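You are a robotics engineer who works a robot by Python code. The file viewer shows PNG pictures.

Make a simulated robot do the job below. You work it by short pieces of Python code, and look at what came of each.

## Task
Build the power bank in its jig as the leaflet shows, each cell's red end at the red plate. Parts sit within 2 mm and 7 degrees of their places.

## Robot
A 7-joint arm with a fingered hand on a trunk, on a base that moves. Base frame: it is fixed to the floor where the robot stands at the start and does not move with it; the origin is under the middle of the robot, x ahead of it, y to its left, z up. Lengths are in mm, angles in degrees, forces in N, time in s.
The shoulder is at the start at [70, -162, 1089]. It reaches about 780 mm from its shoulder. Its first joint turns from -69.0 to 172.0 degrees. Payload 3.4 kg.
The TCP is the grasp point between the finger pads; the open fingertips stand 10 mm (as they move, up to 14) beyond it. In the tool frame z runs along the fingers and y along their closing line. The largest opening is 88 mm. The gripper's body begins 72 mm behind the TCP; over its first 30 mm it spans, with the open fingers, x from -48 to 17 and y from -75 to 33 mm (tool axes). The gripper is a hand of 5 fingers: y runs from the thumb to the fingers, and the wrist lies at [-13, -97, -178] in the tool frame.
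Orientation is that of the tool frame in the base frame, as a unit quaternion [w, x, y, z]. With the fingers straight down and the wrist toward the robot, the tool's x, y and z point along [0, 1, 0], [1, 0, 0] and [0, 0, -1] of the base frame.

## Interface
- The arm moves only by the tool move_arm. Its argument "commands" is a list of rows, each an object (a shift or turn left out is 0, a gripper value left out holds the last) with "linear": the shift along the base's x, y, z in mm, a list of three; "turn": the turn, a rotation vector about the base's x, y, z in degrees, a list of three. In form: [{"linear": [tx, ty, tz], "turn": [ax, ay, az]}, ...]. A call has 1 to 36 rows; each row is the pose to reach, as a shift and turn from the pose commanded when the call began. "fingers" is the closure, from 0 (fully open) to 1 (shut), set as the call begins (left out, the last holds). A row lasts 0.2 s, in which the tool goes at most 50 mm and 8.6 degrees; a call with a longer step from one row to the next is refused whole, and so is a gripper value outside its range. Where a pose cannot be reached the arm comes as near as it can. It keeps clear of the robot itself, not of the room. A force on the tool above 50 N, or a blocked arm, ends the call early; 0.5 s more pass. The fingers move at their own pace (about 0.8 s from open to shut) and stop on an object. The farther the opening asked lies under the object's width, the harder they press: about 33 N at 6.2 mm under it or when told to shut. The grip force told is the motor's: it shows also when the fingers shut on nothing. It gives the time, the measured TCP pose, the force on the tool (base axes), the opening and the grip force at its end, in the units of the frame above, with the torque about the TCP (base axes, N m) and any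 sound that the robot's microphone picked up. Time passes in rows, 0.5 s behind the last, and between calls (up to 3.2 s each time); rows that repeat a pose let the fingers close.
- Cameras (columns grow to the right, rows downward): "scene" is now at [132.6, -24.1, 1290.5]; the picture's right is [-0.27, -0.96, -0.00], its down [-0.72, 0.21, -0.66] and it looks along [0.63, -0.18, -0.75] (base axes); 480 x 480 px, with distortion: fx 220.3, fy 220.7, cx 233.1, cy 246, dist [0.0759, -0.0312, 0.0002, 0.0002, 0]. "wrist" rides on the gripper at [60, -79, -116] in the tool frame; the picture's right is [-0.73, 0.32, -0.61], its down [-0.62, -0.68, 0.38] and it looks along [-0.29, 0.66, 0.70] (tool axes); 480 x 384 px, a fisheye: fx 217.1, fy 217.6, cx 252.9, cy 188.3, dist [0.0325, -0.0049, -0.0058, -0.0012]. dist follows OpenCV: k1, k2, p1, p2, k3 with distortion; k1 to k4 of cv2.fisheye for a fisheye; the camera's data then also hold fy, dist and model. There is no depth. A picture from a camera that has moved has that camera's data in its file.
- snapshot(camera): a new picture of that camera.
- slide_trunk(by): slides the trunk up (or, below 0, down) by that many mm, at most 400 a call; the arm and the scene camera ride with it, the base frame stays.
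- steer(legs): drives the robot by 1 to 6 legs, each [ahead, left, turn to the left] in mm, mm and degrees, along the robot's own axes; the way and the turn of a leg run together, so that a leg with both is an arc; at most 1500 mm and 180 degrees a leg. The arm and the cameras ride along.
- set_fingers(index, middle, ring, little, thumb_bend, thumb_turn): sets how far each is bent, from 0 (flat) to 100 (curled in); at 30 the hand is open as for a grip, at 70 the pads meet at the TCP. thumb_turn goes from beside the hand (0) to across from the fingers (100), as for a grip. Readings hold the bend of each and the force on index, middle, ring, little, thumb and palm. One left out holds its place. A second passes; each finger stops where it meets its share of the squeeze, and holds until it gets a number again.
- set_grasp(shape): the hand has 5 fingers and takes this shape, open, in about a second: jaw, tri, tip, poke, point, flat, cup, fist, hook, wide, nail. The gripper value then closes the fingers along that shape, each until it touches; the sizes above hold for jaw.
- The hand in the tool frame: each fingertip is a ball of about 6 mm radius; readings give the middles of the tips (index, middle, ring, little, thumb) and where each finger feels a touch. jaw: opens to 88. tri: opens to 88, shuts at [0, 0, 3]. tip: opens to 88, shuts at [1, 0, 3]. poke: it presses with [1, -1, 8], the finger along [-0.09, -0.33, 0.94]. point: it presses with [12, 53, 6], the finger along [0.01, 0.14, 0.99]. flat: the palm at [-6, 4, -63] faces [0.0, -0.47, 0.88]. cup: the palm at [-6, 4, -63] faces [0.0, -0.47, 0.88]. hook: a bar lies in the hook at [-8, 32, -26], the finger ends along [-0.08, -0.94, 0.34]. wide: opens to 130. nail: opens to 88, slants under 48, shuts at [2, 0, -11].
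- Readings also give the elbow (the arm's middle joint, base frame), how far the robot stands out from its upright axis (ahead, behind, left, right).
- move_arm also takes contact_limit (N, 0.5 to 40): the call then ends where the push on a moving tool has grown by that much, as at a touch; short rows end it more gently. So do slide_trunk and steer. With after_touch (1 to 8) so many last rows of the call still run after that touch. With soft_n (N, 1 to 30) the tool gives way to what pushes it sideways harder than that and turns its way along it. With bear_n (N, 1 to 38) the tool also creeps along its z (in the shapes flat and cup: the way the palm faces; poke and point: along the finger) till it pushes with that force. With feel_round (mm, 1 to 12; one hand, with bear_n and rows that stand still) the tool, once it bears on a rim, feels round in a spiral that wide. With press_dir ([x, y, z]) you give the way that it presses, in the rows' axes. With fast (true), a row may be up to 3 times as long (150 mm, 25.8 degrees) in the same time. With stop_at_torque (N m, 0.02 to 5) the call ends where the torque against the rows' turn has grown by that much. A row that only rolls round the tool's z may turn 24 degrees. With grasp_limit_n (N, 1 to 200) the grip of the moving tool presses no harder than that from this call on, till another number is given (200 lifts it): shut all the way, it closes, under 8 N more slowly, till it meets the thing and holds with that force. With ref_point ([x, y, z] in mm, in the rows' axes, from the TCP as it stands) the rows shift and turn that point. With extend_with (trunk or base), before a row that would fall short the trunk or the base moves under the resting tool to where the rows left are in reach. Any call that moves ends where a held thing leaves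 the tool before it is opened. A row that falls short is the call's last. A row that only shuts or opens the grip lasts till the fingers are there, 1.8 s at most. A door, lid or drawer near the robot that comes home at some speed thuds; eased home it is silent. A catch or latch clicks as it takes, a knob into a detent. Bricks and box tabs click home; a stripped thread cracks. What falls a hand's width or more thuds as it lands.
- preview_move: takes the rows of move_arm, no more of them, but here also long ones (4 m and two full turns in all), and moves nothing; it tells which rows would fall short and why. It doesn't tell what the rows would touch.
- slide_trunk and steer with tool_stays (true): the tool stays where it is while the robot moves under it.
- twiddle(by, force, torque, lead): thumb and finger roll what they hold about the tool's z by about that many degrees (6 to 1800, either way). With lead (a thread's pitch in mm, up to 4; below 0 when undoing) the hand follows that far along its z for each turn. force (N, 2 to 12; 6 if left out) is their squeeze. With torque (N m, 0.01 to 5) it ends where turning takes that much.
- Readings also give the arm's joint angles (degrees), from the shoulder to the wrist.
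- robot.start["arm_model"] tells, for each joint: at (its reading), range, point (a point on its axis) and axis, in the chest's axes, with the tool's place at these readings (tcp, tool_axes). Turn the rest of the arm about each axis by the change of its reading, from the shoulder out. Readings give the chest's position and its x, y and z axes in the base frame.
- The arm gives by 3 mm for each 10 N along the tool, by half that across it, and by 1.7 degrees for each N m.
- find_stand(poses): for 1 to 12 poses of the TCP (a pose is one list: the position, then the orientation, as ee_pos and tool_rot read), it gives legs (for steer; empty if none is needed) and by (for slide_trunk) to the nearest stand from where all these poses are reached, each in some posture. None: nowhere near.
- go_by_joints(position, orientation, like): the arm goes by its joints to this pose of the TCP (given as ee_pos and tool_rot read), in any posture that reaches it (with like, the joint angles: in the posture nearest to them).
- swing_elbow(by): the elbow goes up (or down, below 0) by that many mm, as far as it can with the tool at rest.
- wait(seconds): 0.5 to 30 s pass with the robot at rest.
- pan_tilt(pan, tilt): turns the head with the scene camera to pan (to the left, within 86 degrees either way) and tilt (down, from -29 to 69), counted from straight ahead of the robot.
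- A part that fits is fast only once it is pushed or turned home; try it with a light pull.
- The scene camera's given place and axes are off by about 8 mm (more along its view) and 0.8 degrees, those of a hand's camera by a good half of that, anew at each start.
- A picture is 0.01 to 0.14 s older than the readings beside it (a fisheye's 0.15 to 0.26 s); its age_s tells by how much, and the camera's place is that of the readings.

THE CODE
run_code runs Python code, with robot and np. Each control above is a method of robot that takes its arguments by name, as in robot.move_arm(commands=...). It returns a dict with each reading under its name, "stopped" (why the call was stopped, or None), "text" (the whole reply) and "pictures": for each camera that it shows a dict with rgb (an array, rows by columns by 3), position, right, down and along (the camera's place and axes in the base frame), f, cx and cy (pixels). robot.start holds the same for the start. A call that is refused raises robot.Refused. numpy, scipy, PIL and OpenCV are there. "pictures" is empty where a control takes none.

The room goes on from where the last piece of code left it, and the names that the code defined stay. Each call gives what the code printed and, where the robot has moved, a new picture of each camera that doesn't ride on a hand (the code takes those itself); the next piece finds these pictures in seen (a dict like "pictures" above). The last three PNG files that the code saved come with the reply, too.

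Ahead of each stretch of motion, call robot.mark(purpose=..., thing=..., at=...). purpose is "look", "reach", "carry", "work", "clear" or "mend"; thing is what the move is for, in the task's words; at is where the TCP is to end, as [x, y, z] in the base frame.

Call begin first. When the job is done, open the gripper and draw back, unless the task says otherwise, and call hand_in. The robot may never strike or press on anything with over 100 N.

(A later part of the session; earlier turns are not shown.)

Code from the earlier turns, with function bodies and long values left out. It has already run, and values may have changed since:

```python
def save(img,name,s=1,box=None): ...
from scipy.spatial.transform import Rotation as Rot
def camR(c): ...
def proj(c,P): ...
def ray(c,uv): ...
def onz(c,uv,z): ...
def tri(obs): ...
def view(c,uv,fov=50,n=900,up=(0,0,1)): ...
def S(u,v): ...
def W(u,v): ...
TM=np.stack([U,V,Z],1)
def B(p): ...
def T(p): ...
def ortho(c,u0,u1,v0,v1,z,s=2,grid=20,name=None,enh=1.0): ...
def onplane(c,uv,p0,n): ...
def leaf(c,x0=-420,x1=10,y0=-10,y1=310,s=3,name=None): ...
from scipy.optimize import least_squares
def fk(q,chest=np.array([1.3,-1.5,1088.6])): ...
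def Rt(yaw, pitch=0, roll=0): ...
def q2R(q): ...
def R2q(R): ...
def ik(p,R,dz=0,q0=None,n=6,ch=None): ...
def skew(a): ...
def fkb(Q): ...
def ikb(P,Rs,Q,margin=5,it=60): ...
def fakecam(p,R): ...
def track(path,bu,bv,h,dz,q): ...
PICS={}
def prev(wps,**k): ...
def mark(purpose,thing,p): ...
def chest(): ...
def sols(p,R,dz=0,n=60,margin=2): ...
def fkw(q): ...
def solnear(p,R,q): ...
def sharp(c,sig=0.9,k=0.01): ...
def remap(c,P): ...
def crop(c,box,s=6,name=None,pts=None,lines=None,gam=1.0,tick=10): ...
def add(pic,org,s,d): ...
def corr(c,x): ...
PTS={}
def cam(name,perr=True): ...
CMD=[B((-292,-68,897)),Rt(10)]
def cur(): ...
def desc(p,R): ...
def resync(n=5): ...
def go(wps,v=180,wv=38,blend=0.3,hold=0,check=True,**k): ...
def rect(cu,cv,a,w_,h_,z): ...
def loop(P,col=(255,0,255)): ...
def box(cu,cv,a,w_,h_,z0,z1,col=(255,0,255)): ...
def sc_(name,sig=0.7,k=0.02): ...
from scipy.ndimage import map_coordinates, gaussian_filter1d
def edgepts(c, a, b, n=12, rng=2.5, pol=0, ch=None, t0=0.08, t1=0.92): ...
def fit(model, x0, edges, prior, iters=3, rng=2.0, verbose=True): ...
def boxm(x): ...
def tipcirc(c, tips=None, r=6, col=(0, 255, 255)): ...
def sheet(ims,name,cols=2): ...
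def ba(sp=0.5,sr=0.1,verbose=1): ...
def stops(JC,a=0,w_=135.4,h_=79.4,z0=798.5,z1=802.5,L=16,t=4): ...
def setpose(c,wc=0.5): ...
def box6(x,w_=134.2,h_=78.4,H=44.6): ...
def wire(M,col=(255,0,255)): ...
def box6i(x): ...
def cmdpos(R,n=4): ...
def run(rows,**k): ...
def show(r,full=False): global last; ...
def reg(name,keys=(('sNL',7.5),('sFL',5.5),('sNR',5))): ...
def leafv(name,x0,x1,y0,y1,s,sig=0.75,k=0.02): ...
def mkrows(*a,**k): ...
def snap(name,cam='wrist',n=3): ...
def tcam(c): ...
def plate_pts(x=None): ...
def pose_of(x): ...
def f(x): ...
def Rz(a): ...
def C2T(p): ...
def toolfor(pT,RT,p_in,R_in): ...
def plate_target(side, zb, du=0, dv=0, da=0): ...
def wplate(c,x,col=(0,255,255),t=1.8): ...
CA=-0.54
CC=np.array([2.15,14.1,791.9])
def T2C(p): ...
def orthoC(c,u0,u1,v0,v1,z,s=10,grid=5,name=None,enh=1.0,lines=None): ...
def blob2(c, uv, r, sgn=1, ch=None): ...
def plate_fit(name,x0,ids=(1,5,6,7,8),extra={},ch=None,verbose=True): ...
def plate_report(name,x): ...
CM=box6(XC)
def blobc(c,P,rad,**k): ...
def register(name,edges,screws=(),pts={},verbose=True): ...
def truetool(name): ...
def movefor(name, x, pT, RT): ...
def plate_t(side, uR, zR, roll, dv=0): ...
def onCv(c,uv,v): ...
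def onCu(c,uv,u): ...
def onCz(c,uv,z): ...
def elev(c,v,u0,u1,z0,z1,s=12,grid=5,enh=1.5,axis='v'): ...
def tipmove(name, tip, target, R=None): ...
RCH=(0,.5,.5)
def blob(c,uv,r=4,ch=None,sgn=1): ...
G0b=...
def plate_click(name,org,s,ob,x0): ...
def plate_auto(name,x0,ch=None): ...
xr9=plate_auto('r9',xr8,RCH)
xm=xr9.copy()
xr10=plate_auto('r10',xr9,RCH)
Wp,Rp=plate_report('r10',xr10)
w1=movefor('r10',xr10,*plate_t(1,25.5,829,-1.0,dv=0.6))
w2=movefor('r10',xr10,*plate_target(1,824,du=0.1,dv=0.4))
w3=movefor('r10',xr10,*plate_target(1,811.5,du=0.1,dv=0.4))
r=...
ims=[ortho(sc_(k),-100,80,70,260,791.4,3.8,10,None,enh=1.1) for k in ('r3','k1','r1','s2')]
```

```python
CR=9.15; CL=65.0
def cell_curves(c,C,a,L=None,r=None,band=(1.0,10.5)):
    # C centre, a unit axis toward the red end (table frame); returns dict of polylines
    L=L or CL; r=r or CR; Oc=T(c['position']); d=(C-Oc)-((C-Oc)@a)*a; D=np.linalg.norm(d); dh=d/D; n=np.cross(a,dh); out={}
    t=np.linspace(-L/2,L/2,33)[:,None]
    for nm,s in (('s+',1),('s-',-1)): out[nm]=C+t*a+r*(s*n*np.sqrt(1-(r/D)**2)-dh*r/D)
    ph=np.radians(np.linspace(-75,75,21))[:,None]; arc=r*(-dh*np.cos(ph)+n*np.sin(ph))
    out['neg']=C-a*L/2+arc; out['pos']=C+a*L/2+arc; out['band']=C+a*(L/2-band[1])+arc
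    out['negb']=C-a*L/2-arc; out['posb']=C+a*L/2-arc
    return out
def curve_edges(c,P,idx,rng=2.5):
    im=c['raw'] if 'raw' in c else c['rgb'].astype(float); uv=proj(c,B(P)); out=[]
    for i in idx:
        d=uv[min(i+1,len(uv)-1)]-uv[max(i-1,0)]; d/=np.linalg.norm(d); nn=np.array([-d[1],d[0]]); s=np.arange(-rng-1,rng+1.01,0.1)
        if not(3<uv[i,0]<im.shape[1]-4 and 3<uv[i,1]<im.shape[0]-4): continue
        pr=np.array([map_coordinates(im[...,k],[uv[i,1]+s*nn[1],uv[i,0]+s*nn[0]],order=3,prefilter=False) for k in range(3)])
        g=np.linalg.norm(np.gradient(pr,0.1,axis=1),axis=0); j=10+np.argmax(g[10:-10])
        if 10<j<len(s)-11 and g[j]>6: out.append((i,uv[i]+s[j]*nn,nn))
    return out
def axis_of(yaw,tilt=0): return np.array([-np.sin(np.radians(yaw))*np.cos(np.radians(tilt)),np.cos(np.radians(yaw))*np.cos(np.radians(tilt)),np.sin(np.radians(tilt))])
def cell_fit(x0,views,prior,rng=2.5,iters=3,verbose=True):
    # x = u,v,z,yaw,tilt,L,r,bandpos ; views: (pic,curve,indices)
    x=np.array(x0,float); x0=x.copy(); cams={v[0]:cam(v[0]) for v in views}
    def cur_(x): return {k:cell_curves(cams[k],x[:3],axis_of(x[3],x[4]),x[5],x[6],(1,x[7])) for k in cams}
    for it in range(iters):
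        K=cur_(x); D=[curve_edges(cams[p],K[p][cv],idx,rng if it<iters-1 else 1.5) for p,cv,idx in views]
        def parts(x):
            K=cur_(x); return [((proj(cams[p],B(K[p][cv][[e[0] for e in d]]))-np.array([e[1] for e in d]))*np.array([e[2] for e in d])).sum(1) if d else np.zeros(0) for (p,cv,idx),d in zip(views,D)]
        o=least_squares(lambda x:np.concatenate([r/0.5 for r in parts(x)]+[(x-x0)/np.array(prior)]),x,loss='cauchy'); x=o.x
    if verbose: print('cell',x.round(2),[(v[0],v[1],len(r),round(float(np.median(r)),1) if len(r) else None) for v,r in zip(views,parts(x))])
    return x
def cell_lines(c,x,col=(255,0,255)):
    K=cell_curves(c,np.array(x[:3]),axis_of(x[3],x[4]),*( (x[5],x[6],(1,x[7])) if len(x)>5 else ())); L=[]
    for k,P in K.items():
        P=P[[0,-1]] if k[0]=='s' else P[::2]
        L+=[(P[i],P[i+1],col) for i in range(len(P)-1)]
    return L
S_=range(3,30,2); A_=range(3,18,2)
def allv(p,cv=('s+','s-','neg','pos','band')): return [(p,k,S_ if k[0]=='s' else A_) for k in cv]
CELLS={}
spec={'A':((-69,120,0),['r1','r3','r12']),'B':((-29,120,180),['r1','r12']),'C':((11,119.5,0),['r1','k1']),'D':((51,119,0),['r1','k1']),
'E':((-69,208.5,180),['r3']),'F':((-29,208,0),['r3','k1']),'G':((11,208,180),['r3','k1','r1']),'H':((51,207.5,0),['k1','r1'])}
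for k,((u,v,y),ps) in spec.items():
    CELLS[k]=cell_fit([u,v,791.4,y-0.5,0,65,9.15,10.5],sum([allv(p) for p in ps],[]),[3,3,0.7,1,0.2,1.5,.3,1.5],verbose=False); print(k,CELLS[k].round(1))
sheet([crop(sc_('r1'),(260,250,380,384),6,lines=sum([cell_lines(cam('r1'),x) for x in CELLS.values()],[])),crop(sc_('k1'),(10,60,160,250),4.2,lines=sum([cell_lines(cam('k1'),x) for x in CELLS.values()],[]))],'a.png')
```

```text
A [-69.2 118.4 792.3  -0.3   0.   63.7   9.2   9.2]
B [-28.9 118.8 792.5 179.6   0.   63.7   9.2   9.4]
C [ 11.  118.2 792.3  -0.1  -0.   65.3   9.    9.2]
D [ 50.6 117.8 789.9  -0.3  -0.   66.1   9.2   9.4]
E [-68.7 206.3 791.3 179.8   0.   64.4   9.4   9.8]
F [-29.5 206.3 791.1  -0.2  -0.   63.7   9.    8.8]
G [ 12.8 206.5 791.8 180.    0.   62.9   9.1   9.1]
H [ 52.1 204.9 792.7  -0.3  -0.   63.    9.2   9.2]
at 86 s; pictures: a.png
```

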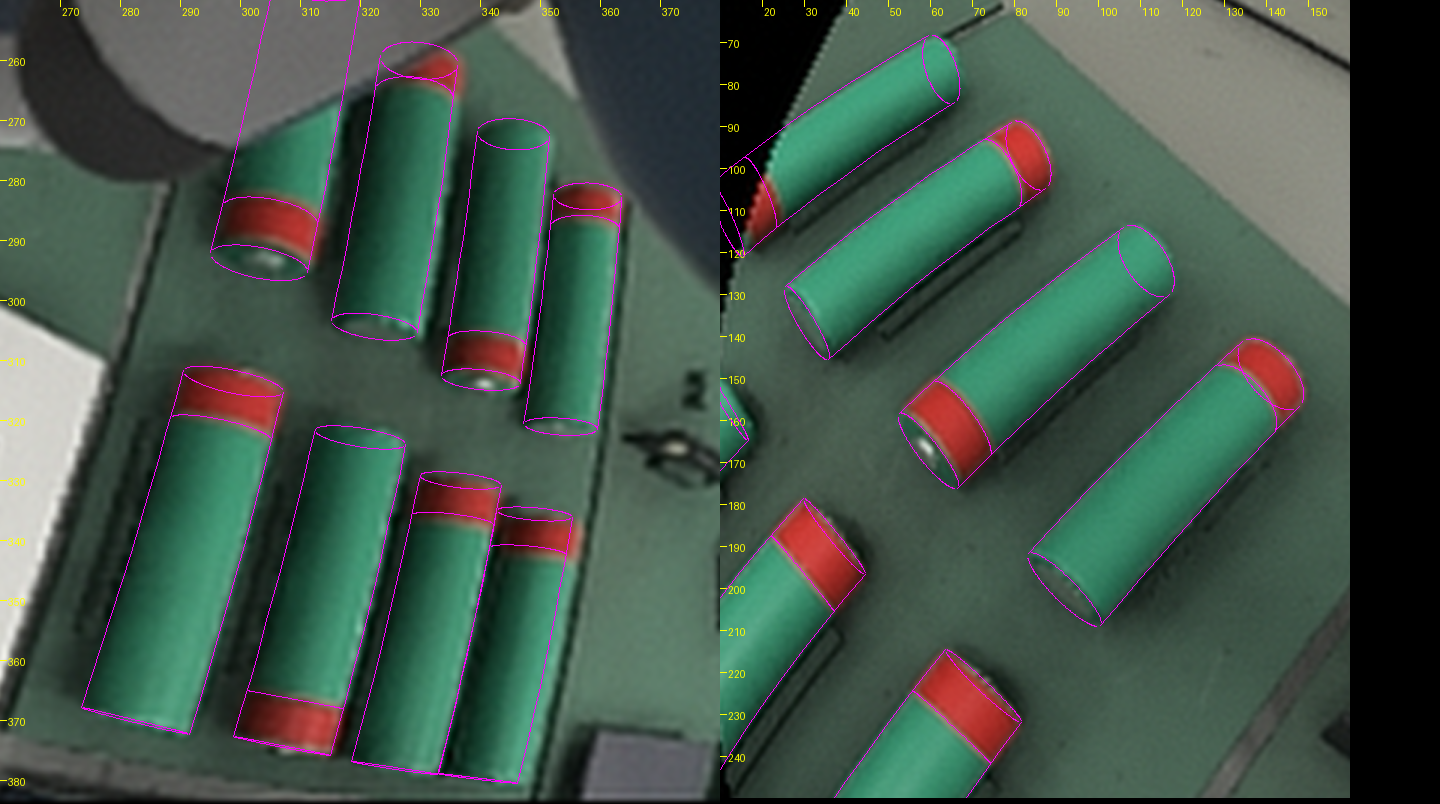

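```python
tc=tcam(PICS['r12'])
for nm,uv in dict(thumbtip=(238,252),thumbring2=(277,262),thumbmid=(305,228),thumbbase=(345,207),idxtip=(250,201),idxring1=(258,187),idxring2=(279,170),idxknuckle=(315,155)).items():
    print(nm,[onplane(tc,uv,np.array([x,0,0.]),np.array([1.,0,0]))[0].round(0).tolist() for x in ((-6,0,6) if nm[0]=='t' else (4,8,12))])
CPOS={'A':(-69.1,118.6),'B':(-29.1,118.4),'C':(10.9,118.1),'D':(50.9,117.8),'E':(-68.5,206.5),'F':(-28.6,206.2),'G':(11.5,205.9),'H':(51.5,205.6)}
def longprev(wps):
    # coarse rows for preview only
    p0,R0_=cur(); rows=[]; pt=np.zeros(3)
    for p,R in wps:
        t=np.degrees(Rot.from_matrix(R@R0_.T).as_rotvec()); n=np.linalg.norm(t)
        if n>1e-6:
            t=min([t,t*(n-360)/n,t*(n+360)/n],key=lambda a:np.linalg.norm(a-pt))
        pt=t; rows.append({'linear':(B(p)-p0).tolist(),'turn':t.tolist()})
    print(robot.preview_move(commands=rows)['text'].split('\n')[0])
for k in 'BEG':
    u,v=CPOS[k]
    longprev([((-16,50,870),Rt(0)),((11,118,850),Rt(90)),((11,118,794),Rt(90)),((11,118,860),Rt(90)),((-28,14,860),Rt(90)),((-28,14,812),Rt(90,-10)),((-28,14,865),Rt(90)),((u,v-30,865),Rt(180)),((u,v,840),Rt(269.5)),((u,v,794),Rt(269.5)),((u,v,850),Rt(269.5)),((u,v-30,865),Rt(180)),((-28,14,865),Rt(90))])
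longprev([((-16,50,870),Rt(0)),((11,118,850),Rt(90)),((51,205,794),Rt(90)),((-29,206,794),Rt(90)),((-69,118,794),Rt(90))])
```

```text
thumbtip [[-6.0, -12.0, 17.0], [-0.0, -18.0, 5.0], [6.0, -24.0, -8.0]]
thumbring2 [[-6.0, -27.0, -30.0], [0.0, -32.0, -37.0], [6.0, -36.0, -45.0]]
thumbmid [[-6.0, -10.0, -44.0], [0.0, -16.0, -51.0], [6.0, -22.0, -57.0]]
thumbbase [[-6.0, -6.0, -68.0], [0.0, -12.0, -72.0], [6.0, -19.0, -76.0]]
idxtip [[4.0, 29.0, 13.0], [8.0, 21.0, 3.0], [12.0, 13.0, -6.0]]
idxring1 [[4.0, 43.0, 10.0], [8.0, 34.0, 1.0], [12.0, 25.0, -8.0]]
idxring2 [[4.0, 49.0, -13.0], [8.0, 40.0, -21.0], [12.0, 31.0, -28.0]]
idxknuckle [[4.0, 38.0, -51.0], [8.0, 30.0, -55.0], [12.0, 21.0, -60.0]]
every row is in reach
would fall short: row 10 (row 10: the arm is stretched; short by 5.0 mm and 0.0 degrees; another posture of the arm reaches the last pose; with extend_with the robot looks for a place from which the rows are in reach)
every row is in reach
would fall short: row 3 (row 3: the arm is stretched; short by 8.0 mm and 0.0 degrees; another posture of the arm reaches the last pose; with extend_with the robot looks for a place from which the rows are in reach)
at 86 s; pictures: scene
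```

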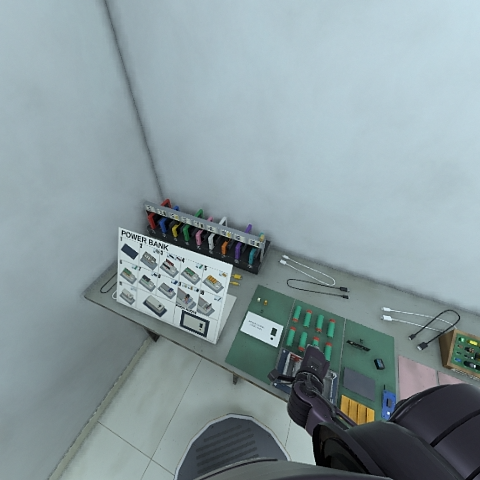

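```python
CL=64.0
u,v=CPOS['C']; mark('reach','cell',(u,v,794.3))
p0=T(CMD[0])
r=go([(p0+[0,4,18],None,80),((u,v-10,852),Rt(75)),((u,v,826),Rt(89.6),90)],v=180,wv=42,blend=0.3,fingers=0.68)
c=snap('a1'); 
G90=[('tFL','tFR'),('iFL','iFR')]
CX={k:np.array([*CPOS[k],791.5,(180 if k in 'BEG' else 0)-0.4,0,64,9.15,9.3]) for k in CPOS}
crop(sc_('a1'),(20,20,400,384),3.2,'a.png',lines=sum([cell_lines(cam('a1'),x) for x in CX.values()],[])+wire(CM)+tipcirc(PICS['a1'],r=5))
```

```text
t 89.1 [ 11.  118.  826.7] yaw 90.0 p -0.1 r 0.1 F [ 0.2 -0.5  0.3] gap 29.7 gf 0.1 ff [0.1, 0.0, 0.1, 0.0, 0.1, 0.0] q [0, 63, -51, 73, -40, 26, 73]
a1 cam-implied tool [  9.9 117.1 826.8] yaw 90.0 p -0.1 r 0.1 | cmd [ 10.9 118.1 826. ] yaw 89.6 p 0.0 r 0.0
at 89 s; pictures: scene, a.png
```

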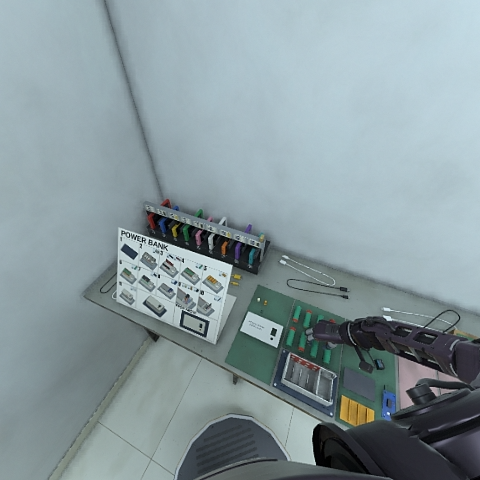

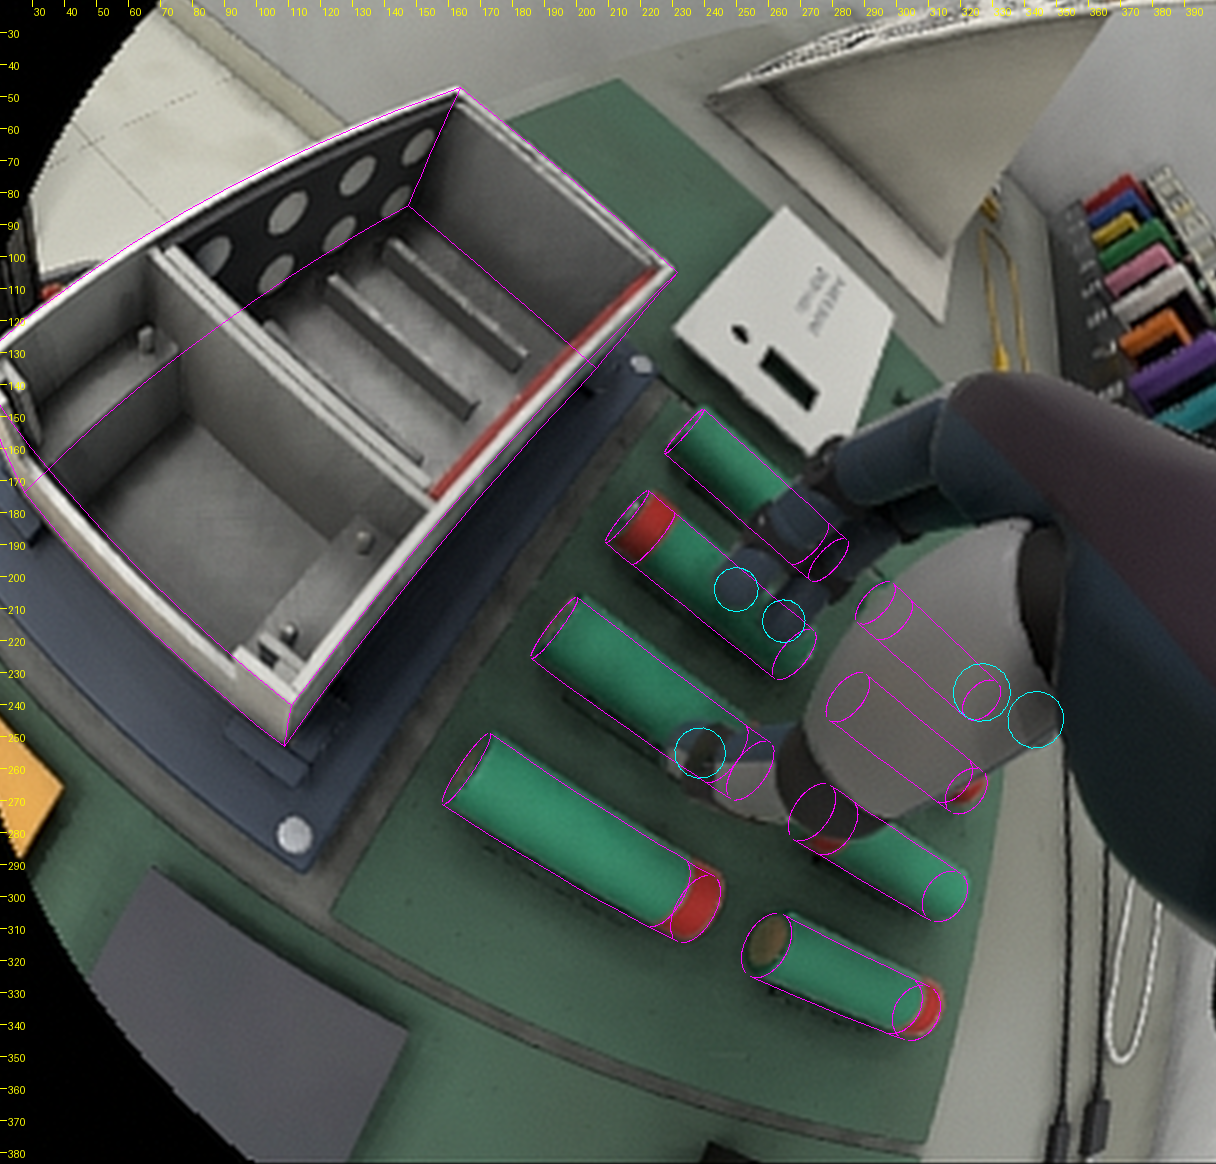

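```python
SLOT=[-52.9,-30.6,-8.4,13.9]
r=go([((u,v,794.5),None)],v=70,blend=0.2)
r=run([{}],fingers=0.83,grasp_limit_n=200); print(r['fingertips'])
c=snap('a2')
tg=C2T([SLOT[1],0,852])
mark('carry','cell',C2T([SLOT[1],0,813]))
r=go([((u,v,815),None,60),((u,v-8,860),None,130),(tg+[0,0,8],Rt(89.5,-10)),(tg,None,60)],v=150,blend=0.3); print(r['fingertips'])
c=snap('a3')
sheet([crop(sc_('a2'),(160,160,320,320),4),crop(sc_('a3'),(160,160,320,320),4)],'b.png')
crop(sc_('a3'),(60,110,340,384),4.2,'a.png',lines=wire(CM))
```

```text
t 90.5 [ 12.  119.4 795.6] yaw 89.9 p -0.5 r -0.0 F [ 3.4 -1.2  6.7] gap 29.0 gf 0.1 ff [0.0, 7.3, 0.1, 0.0, 0.0, 0.0] q [1, 56, -49, 62, -39, 30, 67]
    touch: [-, [-7.6, 33.2, -1.1], -, -, -]
t 91.7 [ 11.1 119.  794.6] yaw 89.9 p -0.2 r 0.0 F [-1.1  0.6  2.1] gap 15.0 gf 7.5 ff [1.4, 5.6, 0.0, 0.1, 5.0, 0.0] q [2, 56, -50, 62, -40, 30, 68]
    mean force: [-0.19, -0.69, 2.25]
    touch: [[8.1, 9.5, 2.4], [-6.8, 9.1, 4.1], -, -, [-0.3, -9.9, 2.9]]
[[6.7, 13.2, 3.2], [-7.6, 12.6, 4.4], [-21.0, -6.1, -47.8], [-29.9, -7.1, -55.0], [1.4, -14.1, 1.6]]
a2 cam-implied tool [  8.4 117.9 796.4] yaw 89.8 p -0.2 r 0.1 | cmd [ 10.9 118.1 794.5] yaw 89.6 p 0.0 r 0.0
t 94.3 [-28.9  16.3 851. ] yaw 89.7 p -10.1 r -0.1 F [-1.  -0.4 -0.8] gap 15.2 gf 1.6 ff [0.5, 2.0, 0.0, 0.0, 2.5, 0.0] q [-24, 61, -35, 94, -30, 14, 57]
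    touch: [[8.1, 8.0, 4.3], [-6.4, 6.8, 1.5], -, -, [0.2, -10.9, 2.6]]
[[6.7, 13.2, 3.2], [-7.1, 10.8, 4.4], [-20.0, -5.8, -49.5], [-30.5, -5.7, -55.9], [0.6, -16.3, 2.7]]
a3 cam-implied tool [-28.9  15.1 851.8] yaw 89.6 p -10.2 r 0.0 | cmd [-28.5  14.4 852. ] yaw 89.5 p -10.0 r 0.0
at 94 s; pictures: scene, b.png, a.png
```

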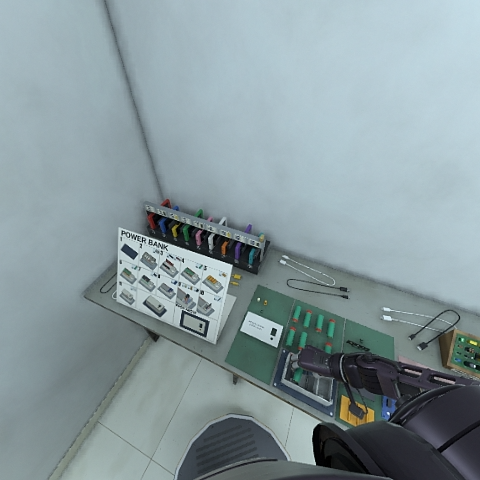

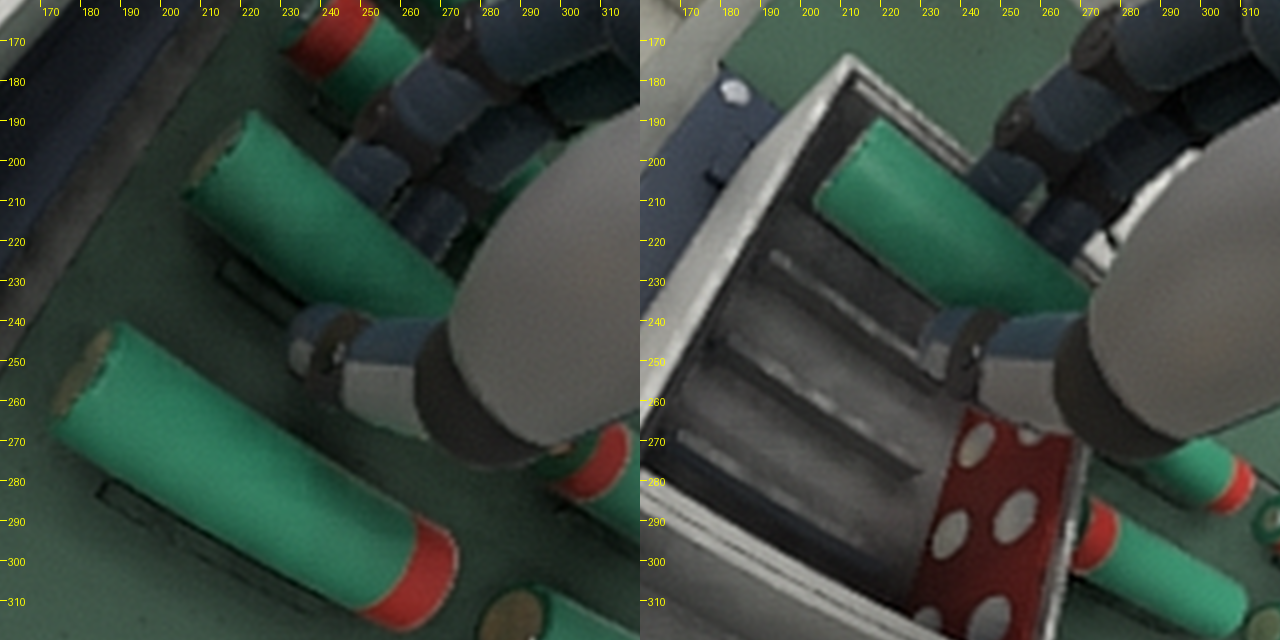

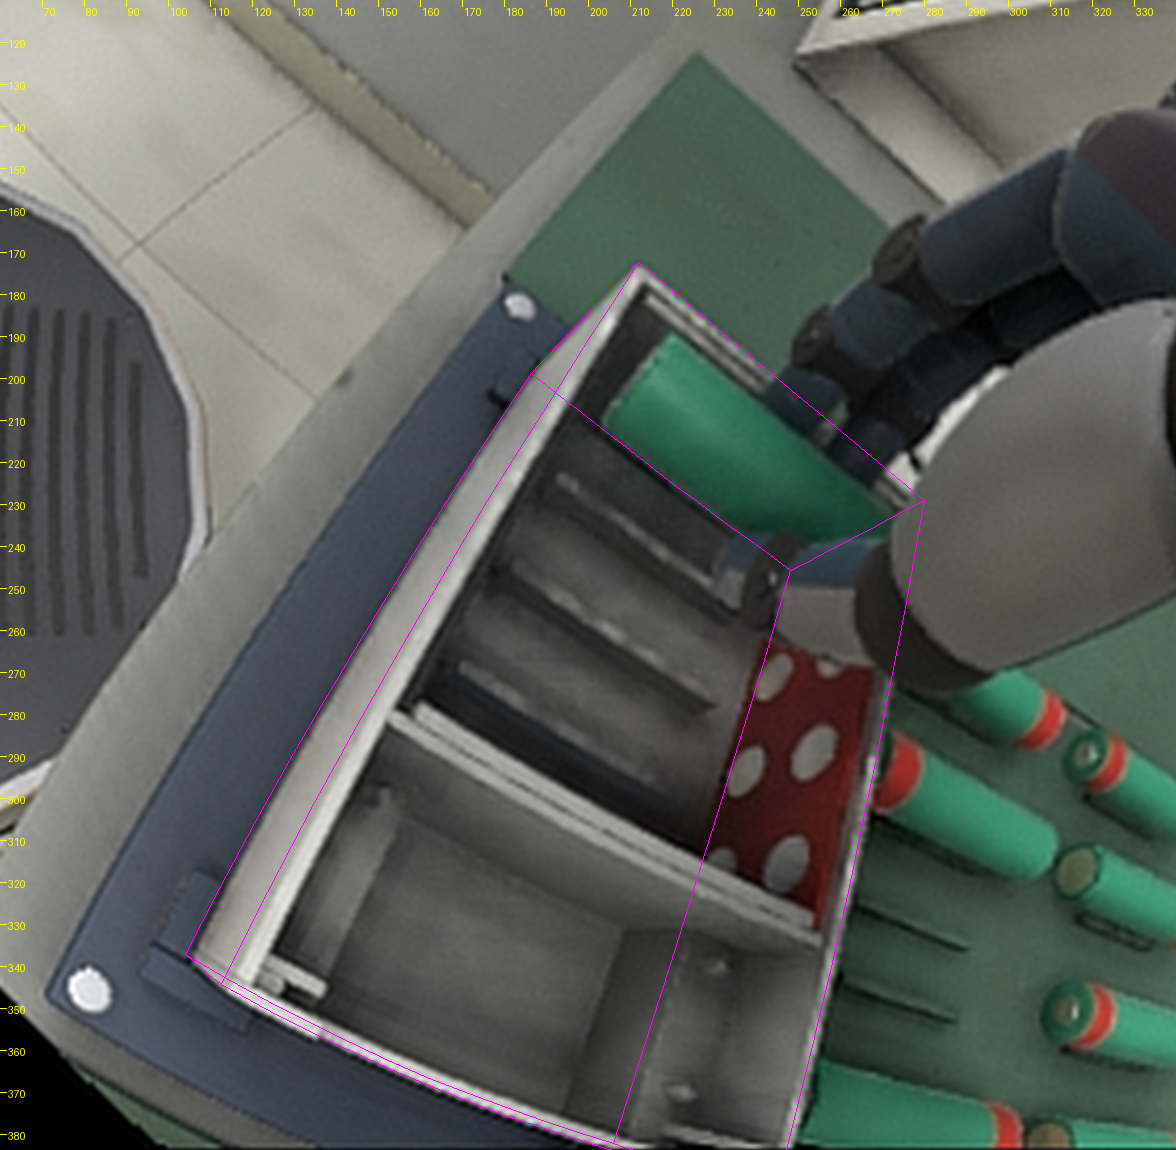

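```python
r=run([{}],fingers=0.885); print(r['fingertips'])
c=snap('a4')
G90=[('tNL','tFL',dict(t1=0.4)),('bNL','bNR',dict(t0=0.2,t1=0.85)),('iNL','iNR',dict(t0=0.05,t1=0.6)),('tNR','tFR',dict(t0=0.02,t1=0.12,n=3)),('tNL','bNL',dict(t1=0.5,n=4))]
register('a4',G90,('sNL','sNR'))
pw,Rw=truetool('a4'); cc=T(pw+Rw@[0,-1,3]); print(cc)
HV=lambda p:[(p,'s+',range(1,12)),(p,'s-',range(1,12)),(p,'neg',A_)]
for tilt in (-15,-5):
    x=cell_fit([*cc,0,tilt,64,9.15,9.3],HV('a4'),[1,3,1,8,15,.01,.01,.01],rng=4,iters=5)
crop(sc_('a4'),(180,165,300,285),9,'a.png',lines=cell_lines(cam('a4'),x),gam=1.4)
```

```text
t 95.2 [-29.   16.3 851.1] yaw 89.7 p -10.1 r -0.1 F [ 0.1 -0.1 -0.2] gap 9.6 gf 9.0 ff [7.0, 11.5, 0.0, 0.0, 18.1, 0.1] q [-24, 61, -35, 94, -30, 14, 57]
    mean force: [0.1, -0.12, -0.64]
    touch: [[8.0, 8.1, 3.2], [-3.7, 8.2, 3.4], -, -, [1.4, -9.2, 2.0]]
[[8.0, 11.4, 2.4], [-4.3, 11.5, 4.2], [-21.7, -5.4, -53.2], [-30.8, -5.7, -57.8], [1.6, -13.4, 2.0]]
a4 cam-implied tool [-29.1  15.  851.8] yaw 89.6 p -10.2 r 0.0 | cmd [-28.5  14.4 852. ] yaw 89.5 p -10.0 r 0.0
a4 reg [-0.47 -0.36  0.68  0.06  0.04 -0.29] ['sNL', 'sNR'] n 42 rms 0.28 tool [-29.5  15.2 850.7] yaw 89.4 p -10.2 r 0.2
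[-29.04396678  15.1443311  847.61182651]
cell [-21.97   5.74 856.69   9.11  -8.73  64.     9.15   9.3 ] [('a4', 's+', 9, 0.0), ('a4', 's-', 9, -0.1), ('a4', 'neg', 5, 0.1)]
cell [-29.56   2.27 847.8   31.84 -30.03  64.     9.15   9.3 ] [('a4', 's+', 10, -0.1), ('a4', 's-', 11, 0.0), ('a4', 'neg', 2, -0.0)]
at 95 s; pictures: scene, a.png
```

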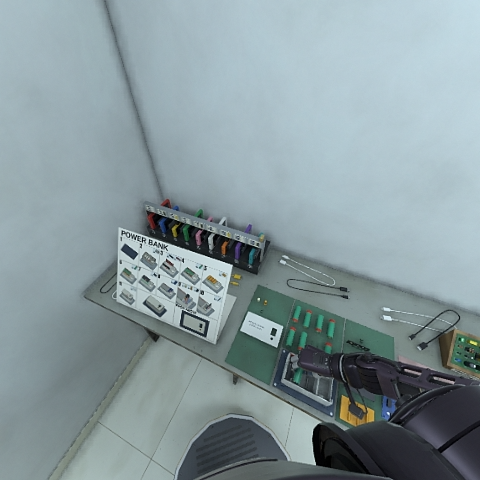

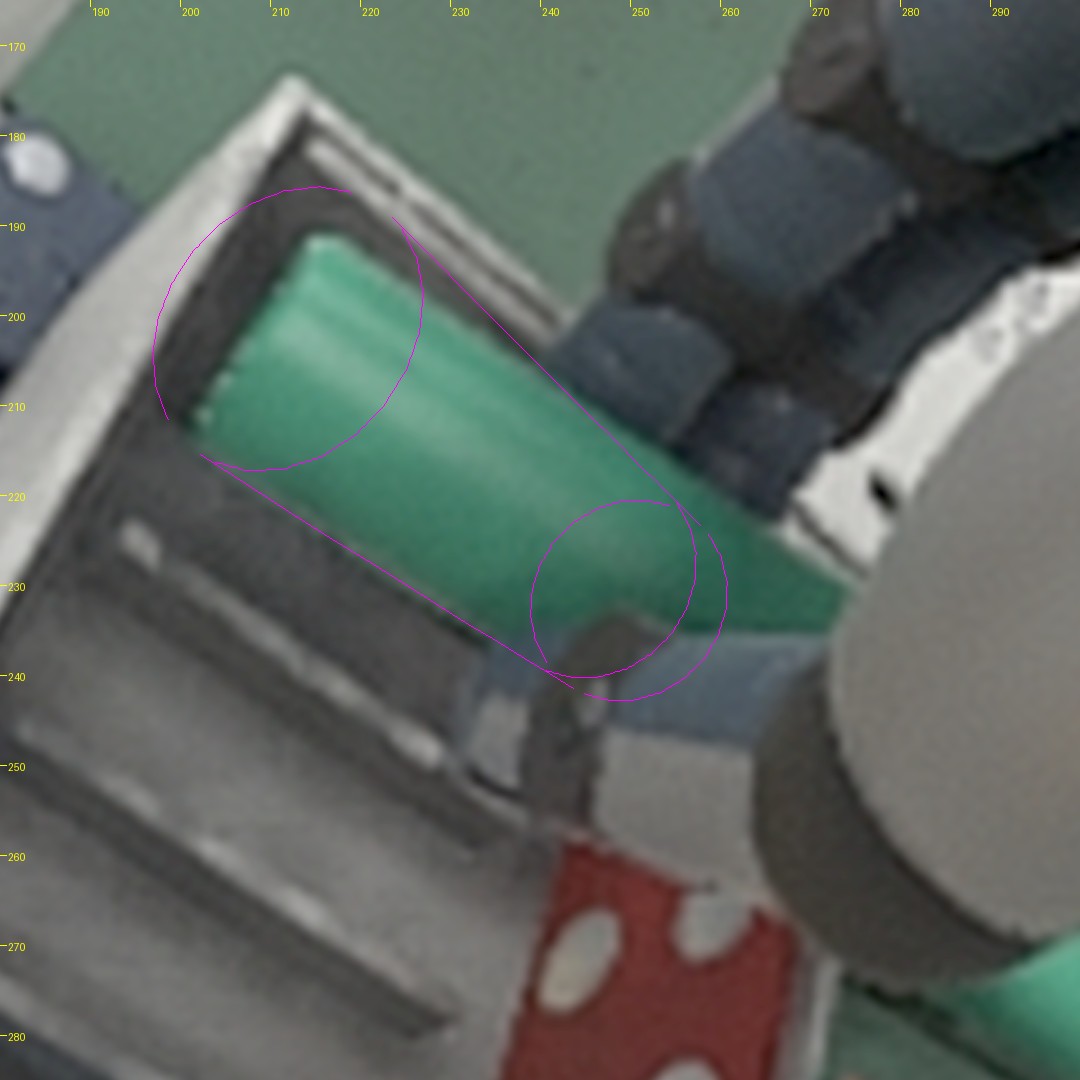

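```python
def held_cell(name,tilt0=(0,10,-10),verbose=True):
    c=cam(name); pw,Rw=truetool(name); tips=PICS[name]['tips']; im=c['raw']
    gch=im[...,1]-im[...,0]
    mid=((tips[0]+tips[1])/2+tips[4])/2; mid[0]=0; g0=T(pw+Rw@mid); best=None
    def edges(x,rng):
        K=cell_curves(c,x[:3],axis_of(x[3],x[4])); out=[]; ctr=proj(c,B(x[:3]-axis_of(x[3],x[4])*18))[0]
        a=axis_of(x[3],x[4]); facing=(T(c['position'])-(x[:3]-a*CL/2))@a<0
        for cv,idx in (('s+',range(1,24)),('s-',range(1,24)),('neg',range(2,19))):
            P=K[cv]; uv=proj(c,B(P)); ax=proj(c,B(x[:3]+np.outer((P-x[:3])@a,a)))
            for i in idx:
                if cv!='neg' and uv[i,1]>228 and uv[i,0]>224: continue
                if uv[i,0]>268: continue
                d=uv[i+1]-uv[i-1]; d/=np.linalg.norm(d); nn=np.array([-d[1],d[0]])
                if nn@(uv[i]-(ctr if cv=='neg' else ax[i]))<0: nn=-nn
                s=np.arange(-rng-1,rng+1.01,0.1); pr=map_coordinates(gch,[uv[i,1]+s*nn[1],uv[i,0]+s*nn[0]],order=3,prefilter=False)
                g=-np.gradient(pr,0.1); j=10+np.argmax(g[10:-10])
                if 10<j<len(s)-11 and g[j]>4: out.append((cv,i,uv[i]+s[j]*nn,nn))
        return out
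    for t0 in tilt0:
        x=np.r_[g0,0,t0]
        for rng in (6,5,3,2):
            D=edges(x,rng)
            def f(x):
                a=axis_of(x[3],x[4]); K=cell_curves(c,x[:3],a); uv={k:proj(c,B(K[k])) for k in ('s+','s-','neg')}
                d=g0-x[:3]; al=d@a
                return np.r_[[(uv[cv][i]-u_)@nn/0.6 for cv,i,u_,nn in D],(d-al*a)/0.8,al/2.5,x[3]/5,x[4]/12]
            o=least_squares(f,x,loss='cauchy'); x=o.x
        sc=np.sum(np.abs(o.fun[:-6])<1)
        if best is None or sc>best[0]: best=(sc,x,len(D))
    x=best[1]
    if verbose: print(name,'held cell: case frame',T2C(x[:3]).round(1),'yaw %.1f tilt %.1f'%(x[3]-CA,x[4]),'inliers',best[0],'/',best[2],'in tool',(Rw.T@(B(x[:3])-pw)).round(1))
    return x
x=held_cell('a4')
crop(sc_('a4'),(180,165,300,285),9,'a.png',lines=cell_lines(cam('a4'),x),gam=1.4)
```

```text
a4 held cell: case frame [-32.7  -0.2 847.9] yaw -5.6 tilt 12.0 inliers 47 / 47 in tool [1.  0.5 3. ]
at 95 s; pictures: a.png
```

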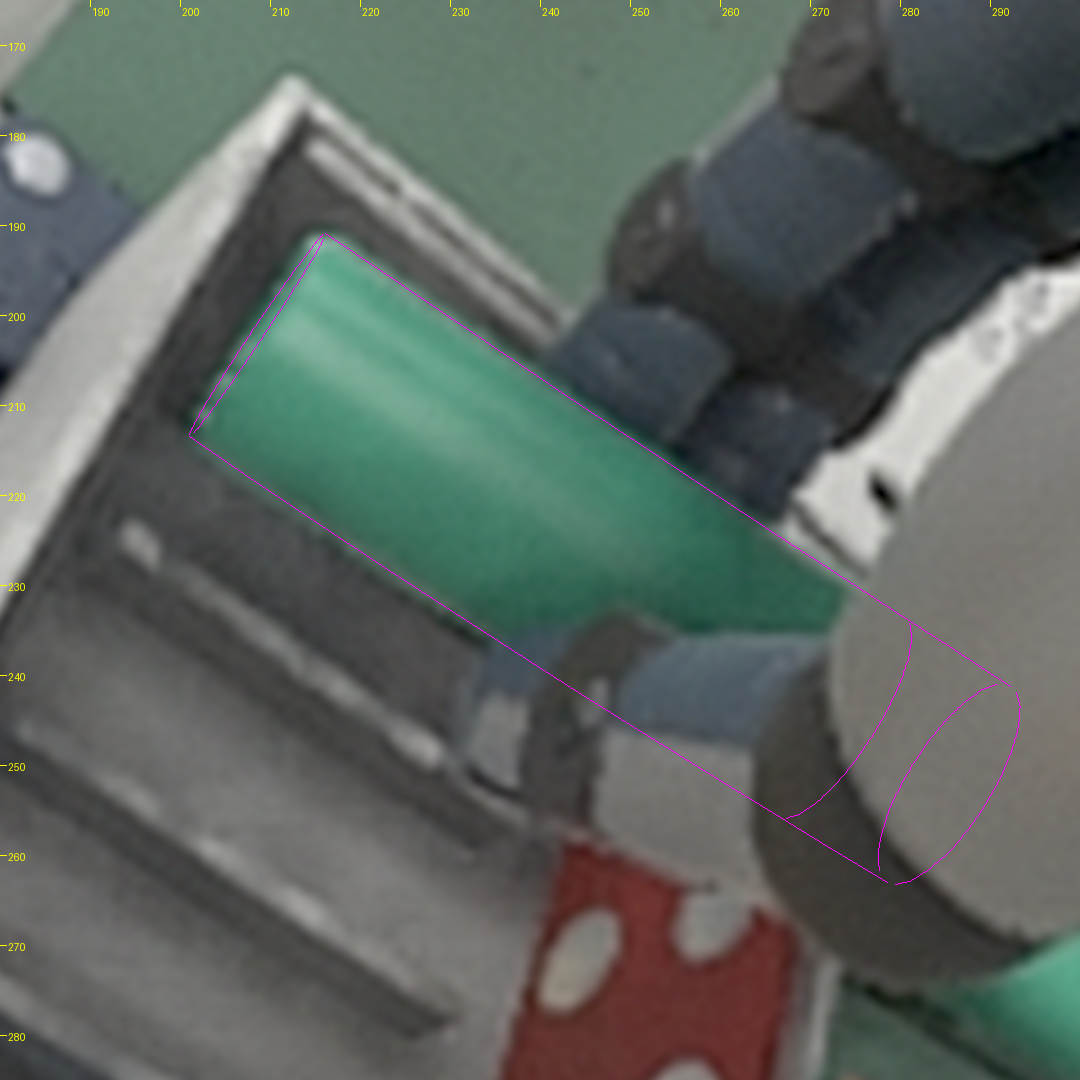

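```python
def cellmove(name,x,tgt,pitch,sign=1):
    # turn the hand so that the held cell lies along the case, with the hand pitched about the cell; tgt in the case frame
    pw,Rw=truetool(name); a=Rw.T@TM@axis_of(x[3],x[4]); ci=Rw.T@(B(x[:3])-pw)
    Rn=Rt(90+CA,pitch); want=Rn.T@TM@axis_of(CA)
    ax=np.cross(a,want); Rg=Rn@Rot.from_rotvec(ax/max(np.linalg.norm(ax),1e-9)*np.arccos(np.clip(a@want,-1,1))).as_matrix()
    return T(CMD[0]+B(C2T(tgt))-Rg@ci-pw),Rg@Rw.T@CMD[1]
w1=cellmove('a4',x,[SLOT[1]+1,0,846],-14); w2=cellmove('a4',x,[SLOT[1]+1,0,835],-14); w3=cellmove('a4',x,[SLOT[1]+0.8,0,814],-14)
print(desc(B(w1[0]),w1[1]))
go([w1],v=30,wv=20,blend=0.1)
c=snap('a5'); register('a5',G90,('sNL','sNR')); x=held_cell('a5')
crop(sc_('a5'),(150,140,310,310),7,'a.png',lines=cell_lines(cam('a5'),x)+wire(CM,(0,255,255)),gam=1.4)
```

```text
[-25.3  15.2 849.8] yaw 95.9 p -14.8 r 11.2
t 97.2 [-25.2  16.1 848.5] yaw 96.0 p -14.7 r 11.2 F [ 0.2  0.8 -0.4] gap 12.0 gf 10.0 ff [3.5, 6.0, 0.0, 0.1, 9.6, 0.1] q [-14, 60, -40, 82, -32, 35, 65]
    touch: [[6.9, 8.0, 3.0], [-7.8, 7.8, 3.1], -, -, [-0.6, -10.9, 2.2]]
a5 cam-implied tool [-27.3  15.  850.1] yaw 95.9 p -14.8 r 11.3 | cmd [-25.3  15.2 849.8] yaw 95.9 p -14.8 r 11.2
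a5 reg [-0.06 -0.13  0.1   0.1   0.01 -0.22] ['sNL', 'sNR'] n 33 rms 0.55 tool [-26.   15.5 849.1] yaw 95.8 p -14.7 r 11.4
a5 held cell: case frame [-29.1   0.2 845.7] yaw -3.7 tilt 3.3 inliers 47 / 47 in tool [0.2 0.1 3.6]
at 97 s; pictures: scene, a.png
```

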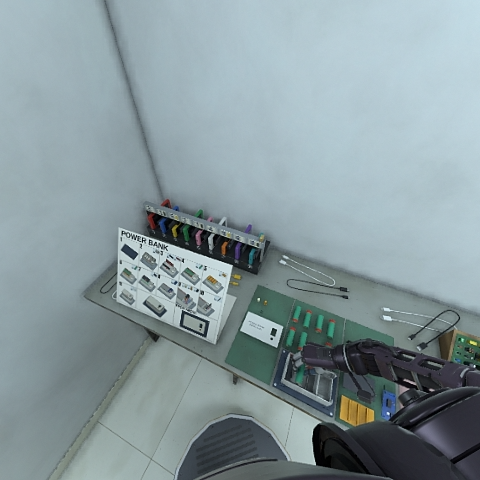

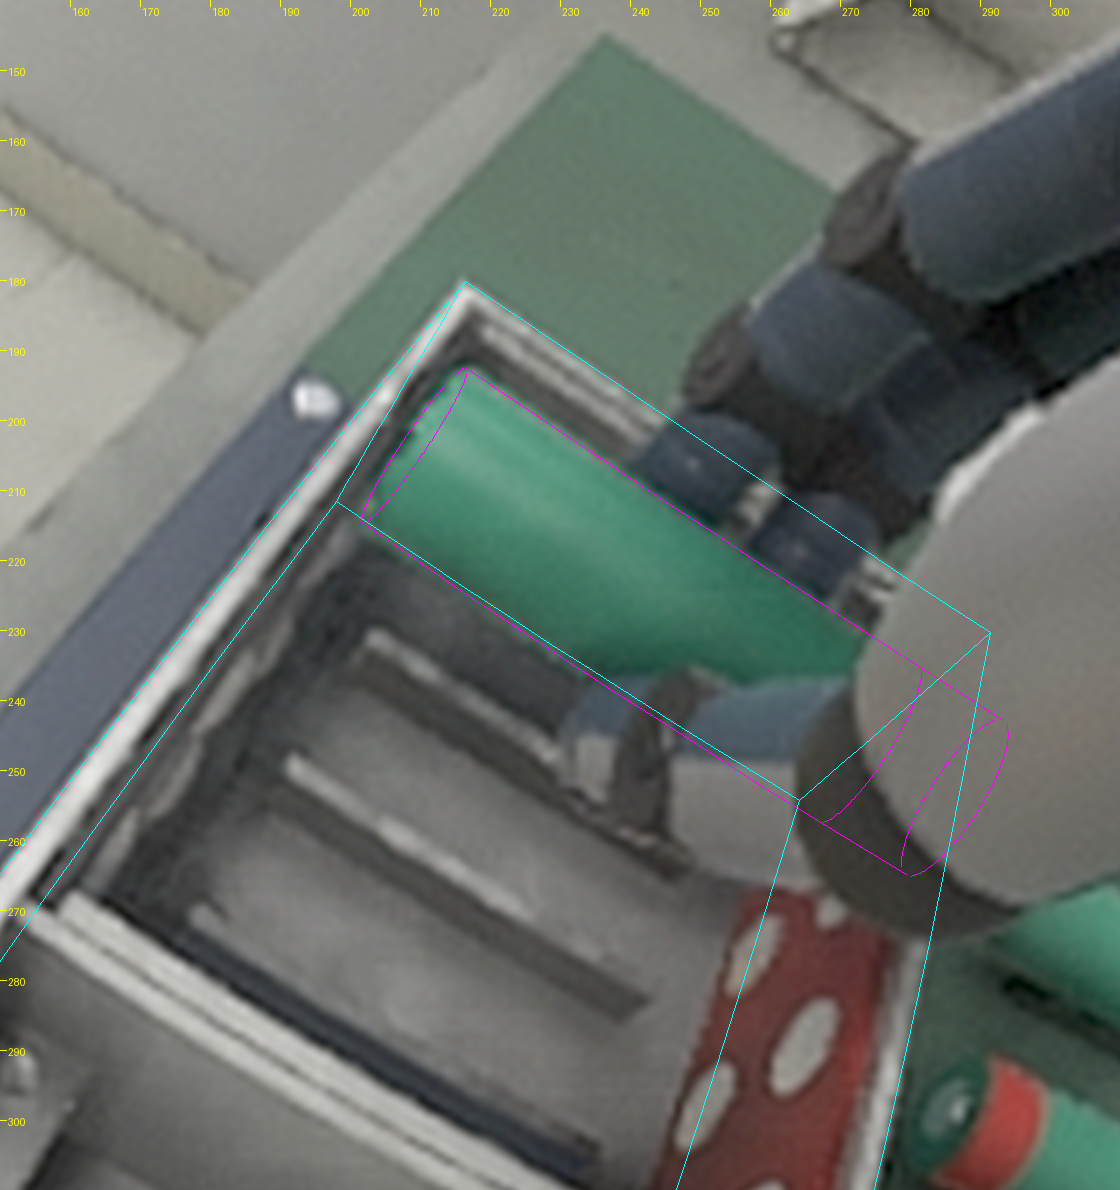

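```python
xh=x.copy(); xh[3]=CA+(x[3]-CA)*0.6; xh[4]*=0.6
w2=cellmove('a5',xh,[SLOT[1]+1,0,836],-14); w3=cellmove('a5',xh,[SLOT[1]+0.8,0,814],-14)
r=go([w2,w3],v=25,wv=10,blend=0,contact_limit=4)
c=snap('a6'); register('a6',G90,('sNL','sNR')); x=held_cell('a6')
crop(sc_('a6'),(150,120,330,310),6,'a.png',lines=cell_lines(cam('a6'),x)+wire(CM,(0,255,255)),gam=1.6)
```

```text
t 99.2 [-26.1  13.8 818.3] yaw 98.3 p -15.4 r 13.1 F [-0.4  0.2  0. ] gap 11.9 gf 8.8 ff [4.0, 6.2, 0.0, 0.0, 10.5, 0.1] q [-8, 54, -43, 69, -34, 44, 63]
    touch: [[6.8, 7.5, 3.1], [-6.2, 7.1, 3.2], -, -, [-0.7, -10.1, 2.0]]
a6 cam-implied tool [-27.   14.1 818.1] yaw 98.2 p -15.5 r 13.0 | cmd [-26.1  15.2 818. ] yaw 98.3 p -15.5 r 13.1
a6 reg [ 0.06  0.53 -0.13  0.08  0.02 -0.24] ['sNR'] n 29 rms 0.7 tool [-25.9  14.4 817.7] yaw 98.1 p -15.4 r 13.3
a6 held cell: case frame [-30.2  -0.5 813.4] yaw -5.3 tilt 4.0 inliers 37 / 41 in tool [-0.8  1.   4.7]
at 99 s; pictures: scene, a.png
```

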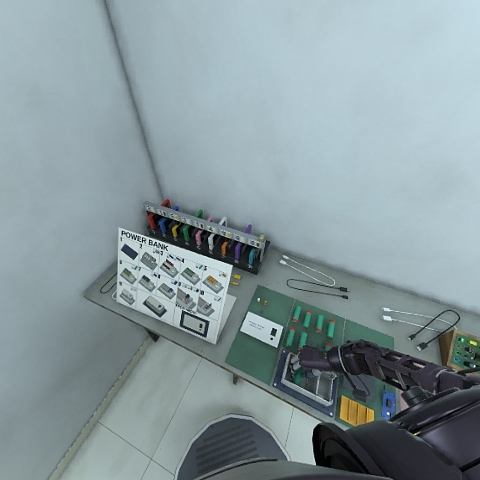

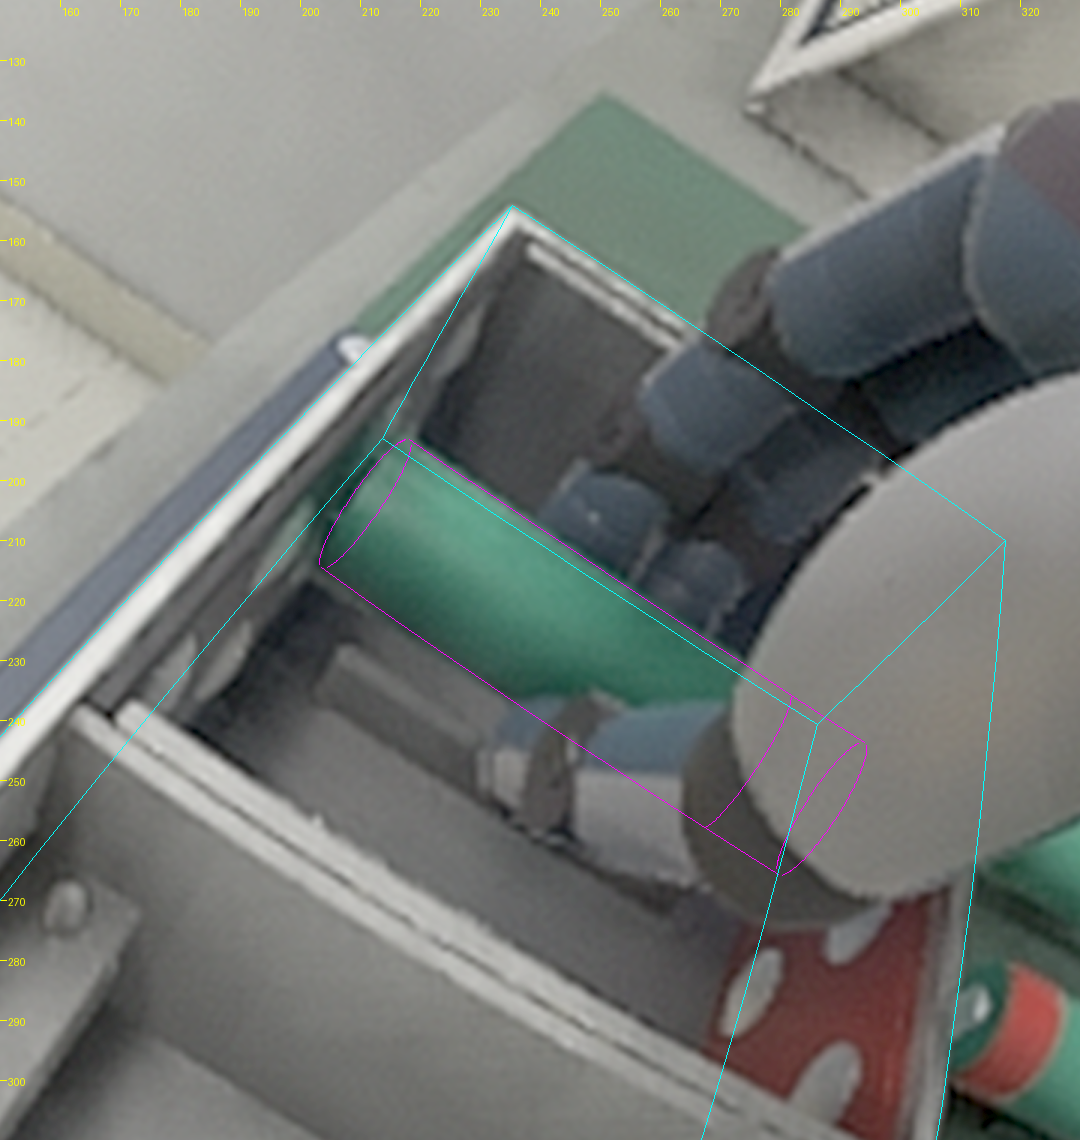

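```python
mark('clear','cell',T(CMD[0])+[0,0,38])
r=run([{}],fingers=0.745); print(r['fingertips'])
p0=T(CMD[0])
r=go([(p0+[1,0,15],None,60),(p0+[4,0,38],None,110)],blend=0.1)
c=snap('a7'); register('a7',G90,('sNL','sNR'))
def slotcell(i,lay=0): return np.r_[C2T([SLOT[i],0,803.4+20.1*lay]),CA,0]
crop(sc_('a7'),(130,130,330,340),5.5,'a.png',lines=cell_lines(cam('a7'),slotcell(1))+wire(CM,(0,255,255)),gam=1.5)
```

```text
t 100.5 [-24.7  14.4 817.1] yaw 98.3 p -15.4 r 13.1 F [ 3.1  0.1 -0.4] gap 23.8 gf 0.1 ff [0.0, 2.4, 0.0, 0.0, 0.0, 0.1] q [-8, 54, -43, 69, -34, 44, 63]
    mean force: [-0.37, -0.67, -0.48]
    touch: [-, [-8.6, 38.4, -10.2], -, -, -]
[[6.9, 16.5, 2.9], [-7.1, 15.6, 3.4], [-21.2, -6.3, -50.8], [-30.8, -7.3, -55.7], [0.2, -18.5, 2.4]]
t 101.6 [-21.6  16.  854.4] yaw 98.3 p -15.4 r 13.0 F [0.5 0.3 0.3] gap 24.2 gf 0.2 ff [0.1, 0.0, 0.0, 0.0, 0.1, 0.0] q [-13, 61, -41, 80, -32, 39, 66]
a7 cam-implied tool [-22.   16.5 856.8] yaw 98.3 p -15.3 r 13.0 | cmd [-22.1  15.2 856. ] yaw 98.3 p -15.5 r 13.1
a7 reg [-0.02  0.43  0.52  0.11 -0.05 -0.07] ['sNR'] n 29 rms 0.61 tool [-21.8  16.6 854.8] yaw 98.1 p -15.3 r 13.0
at 102 s; pictures: scene, a.png
```

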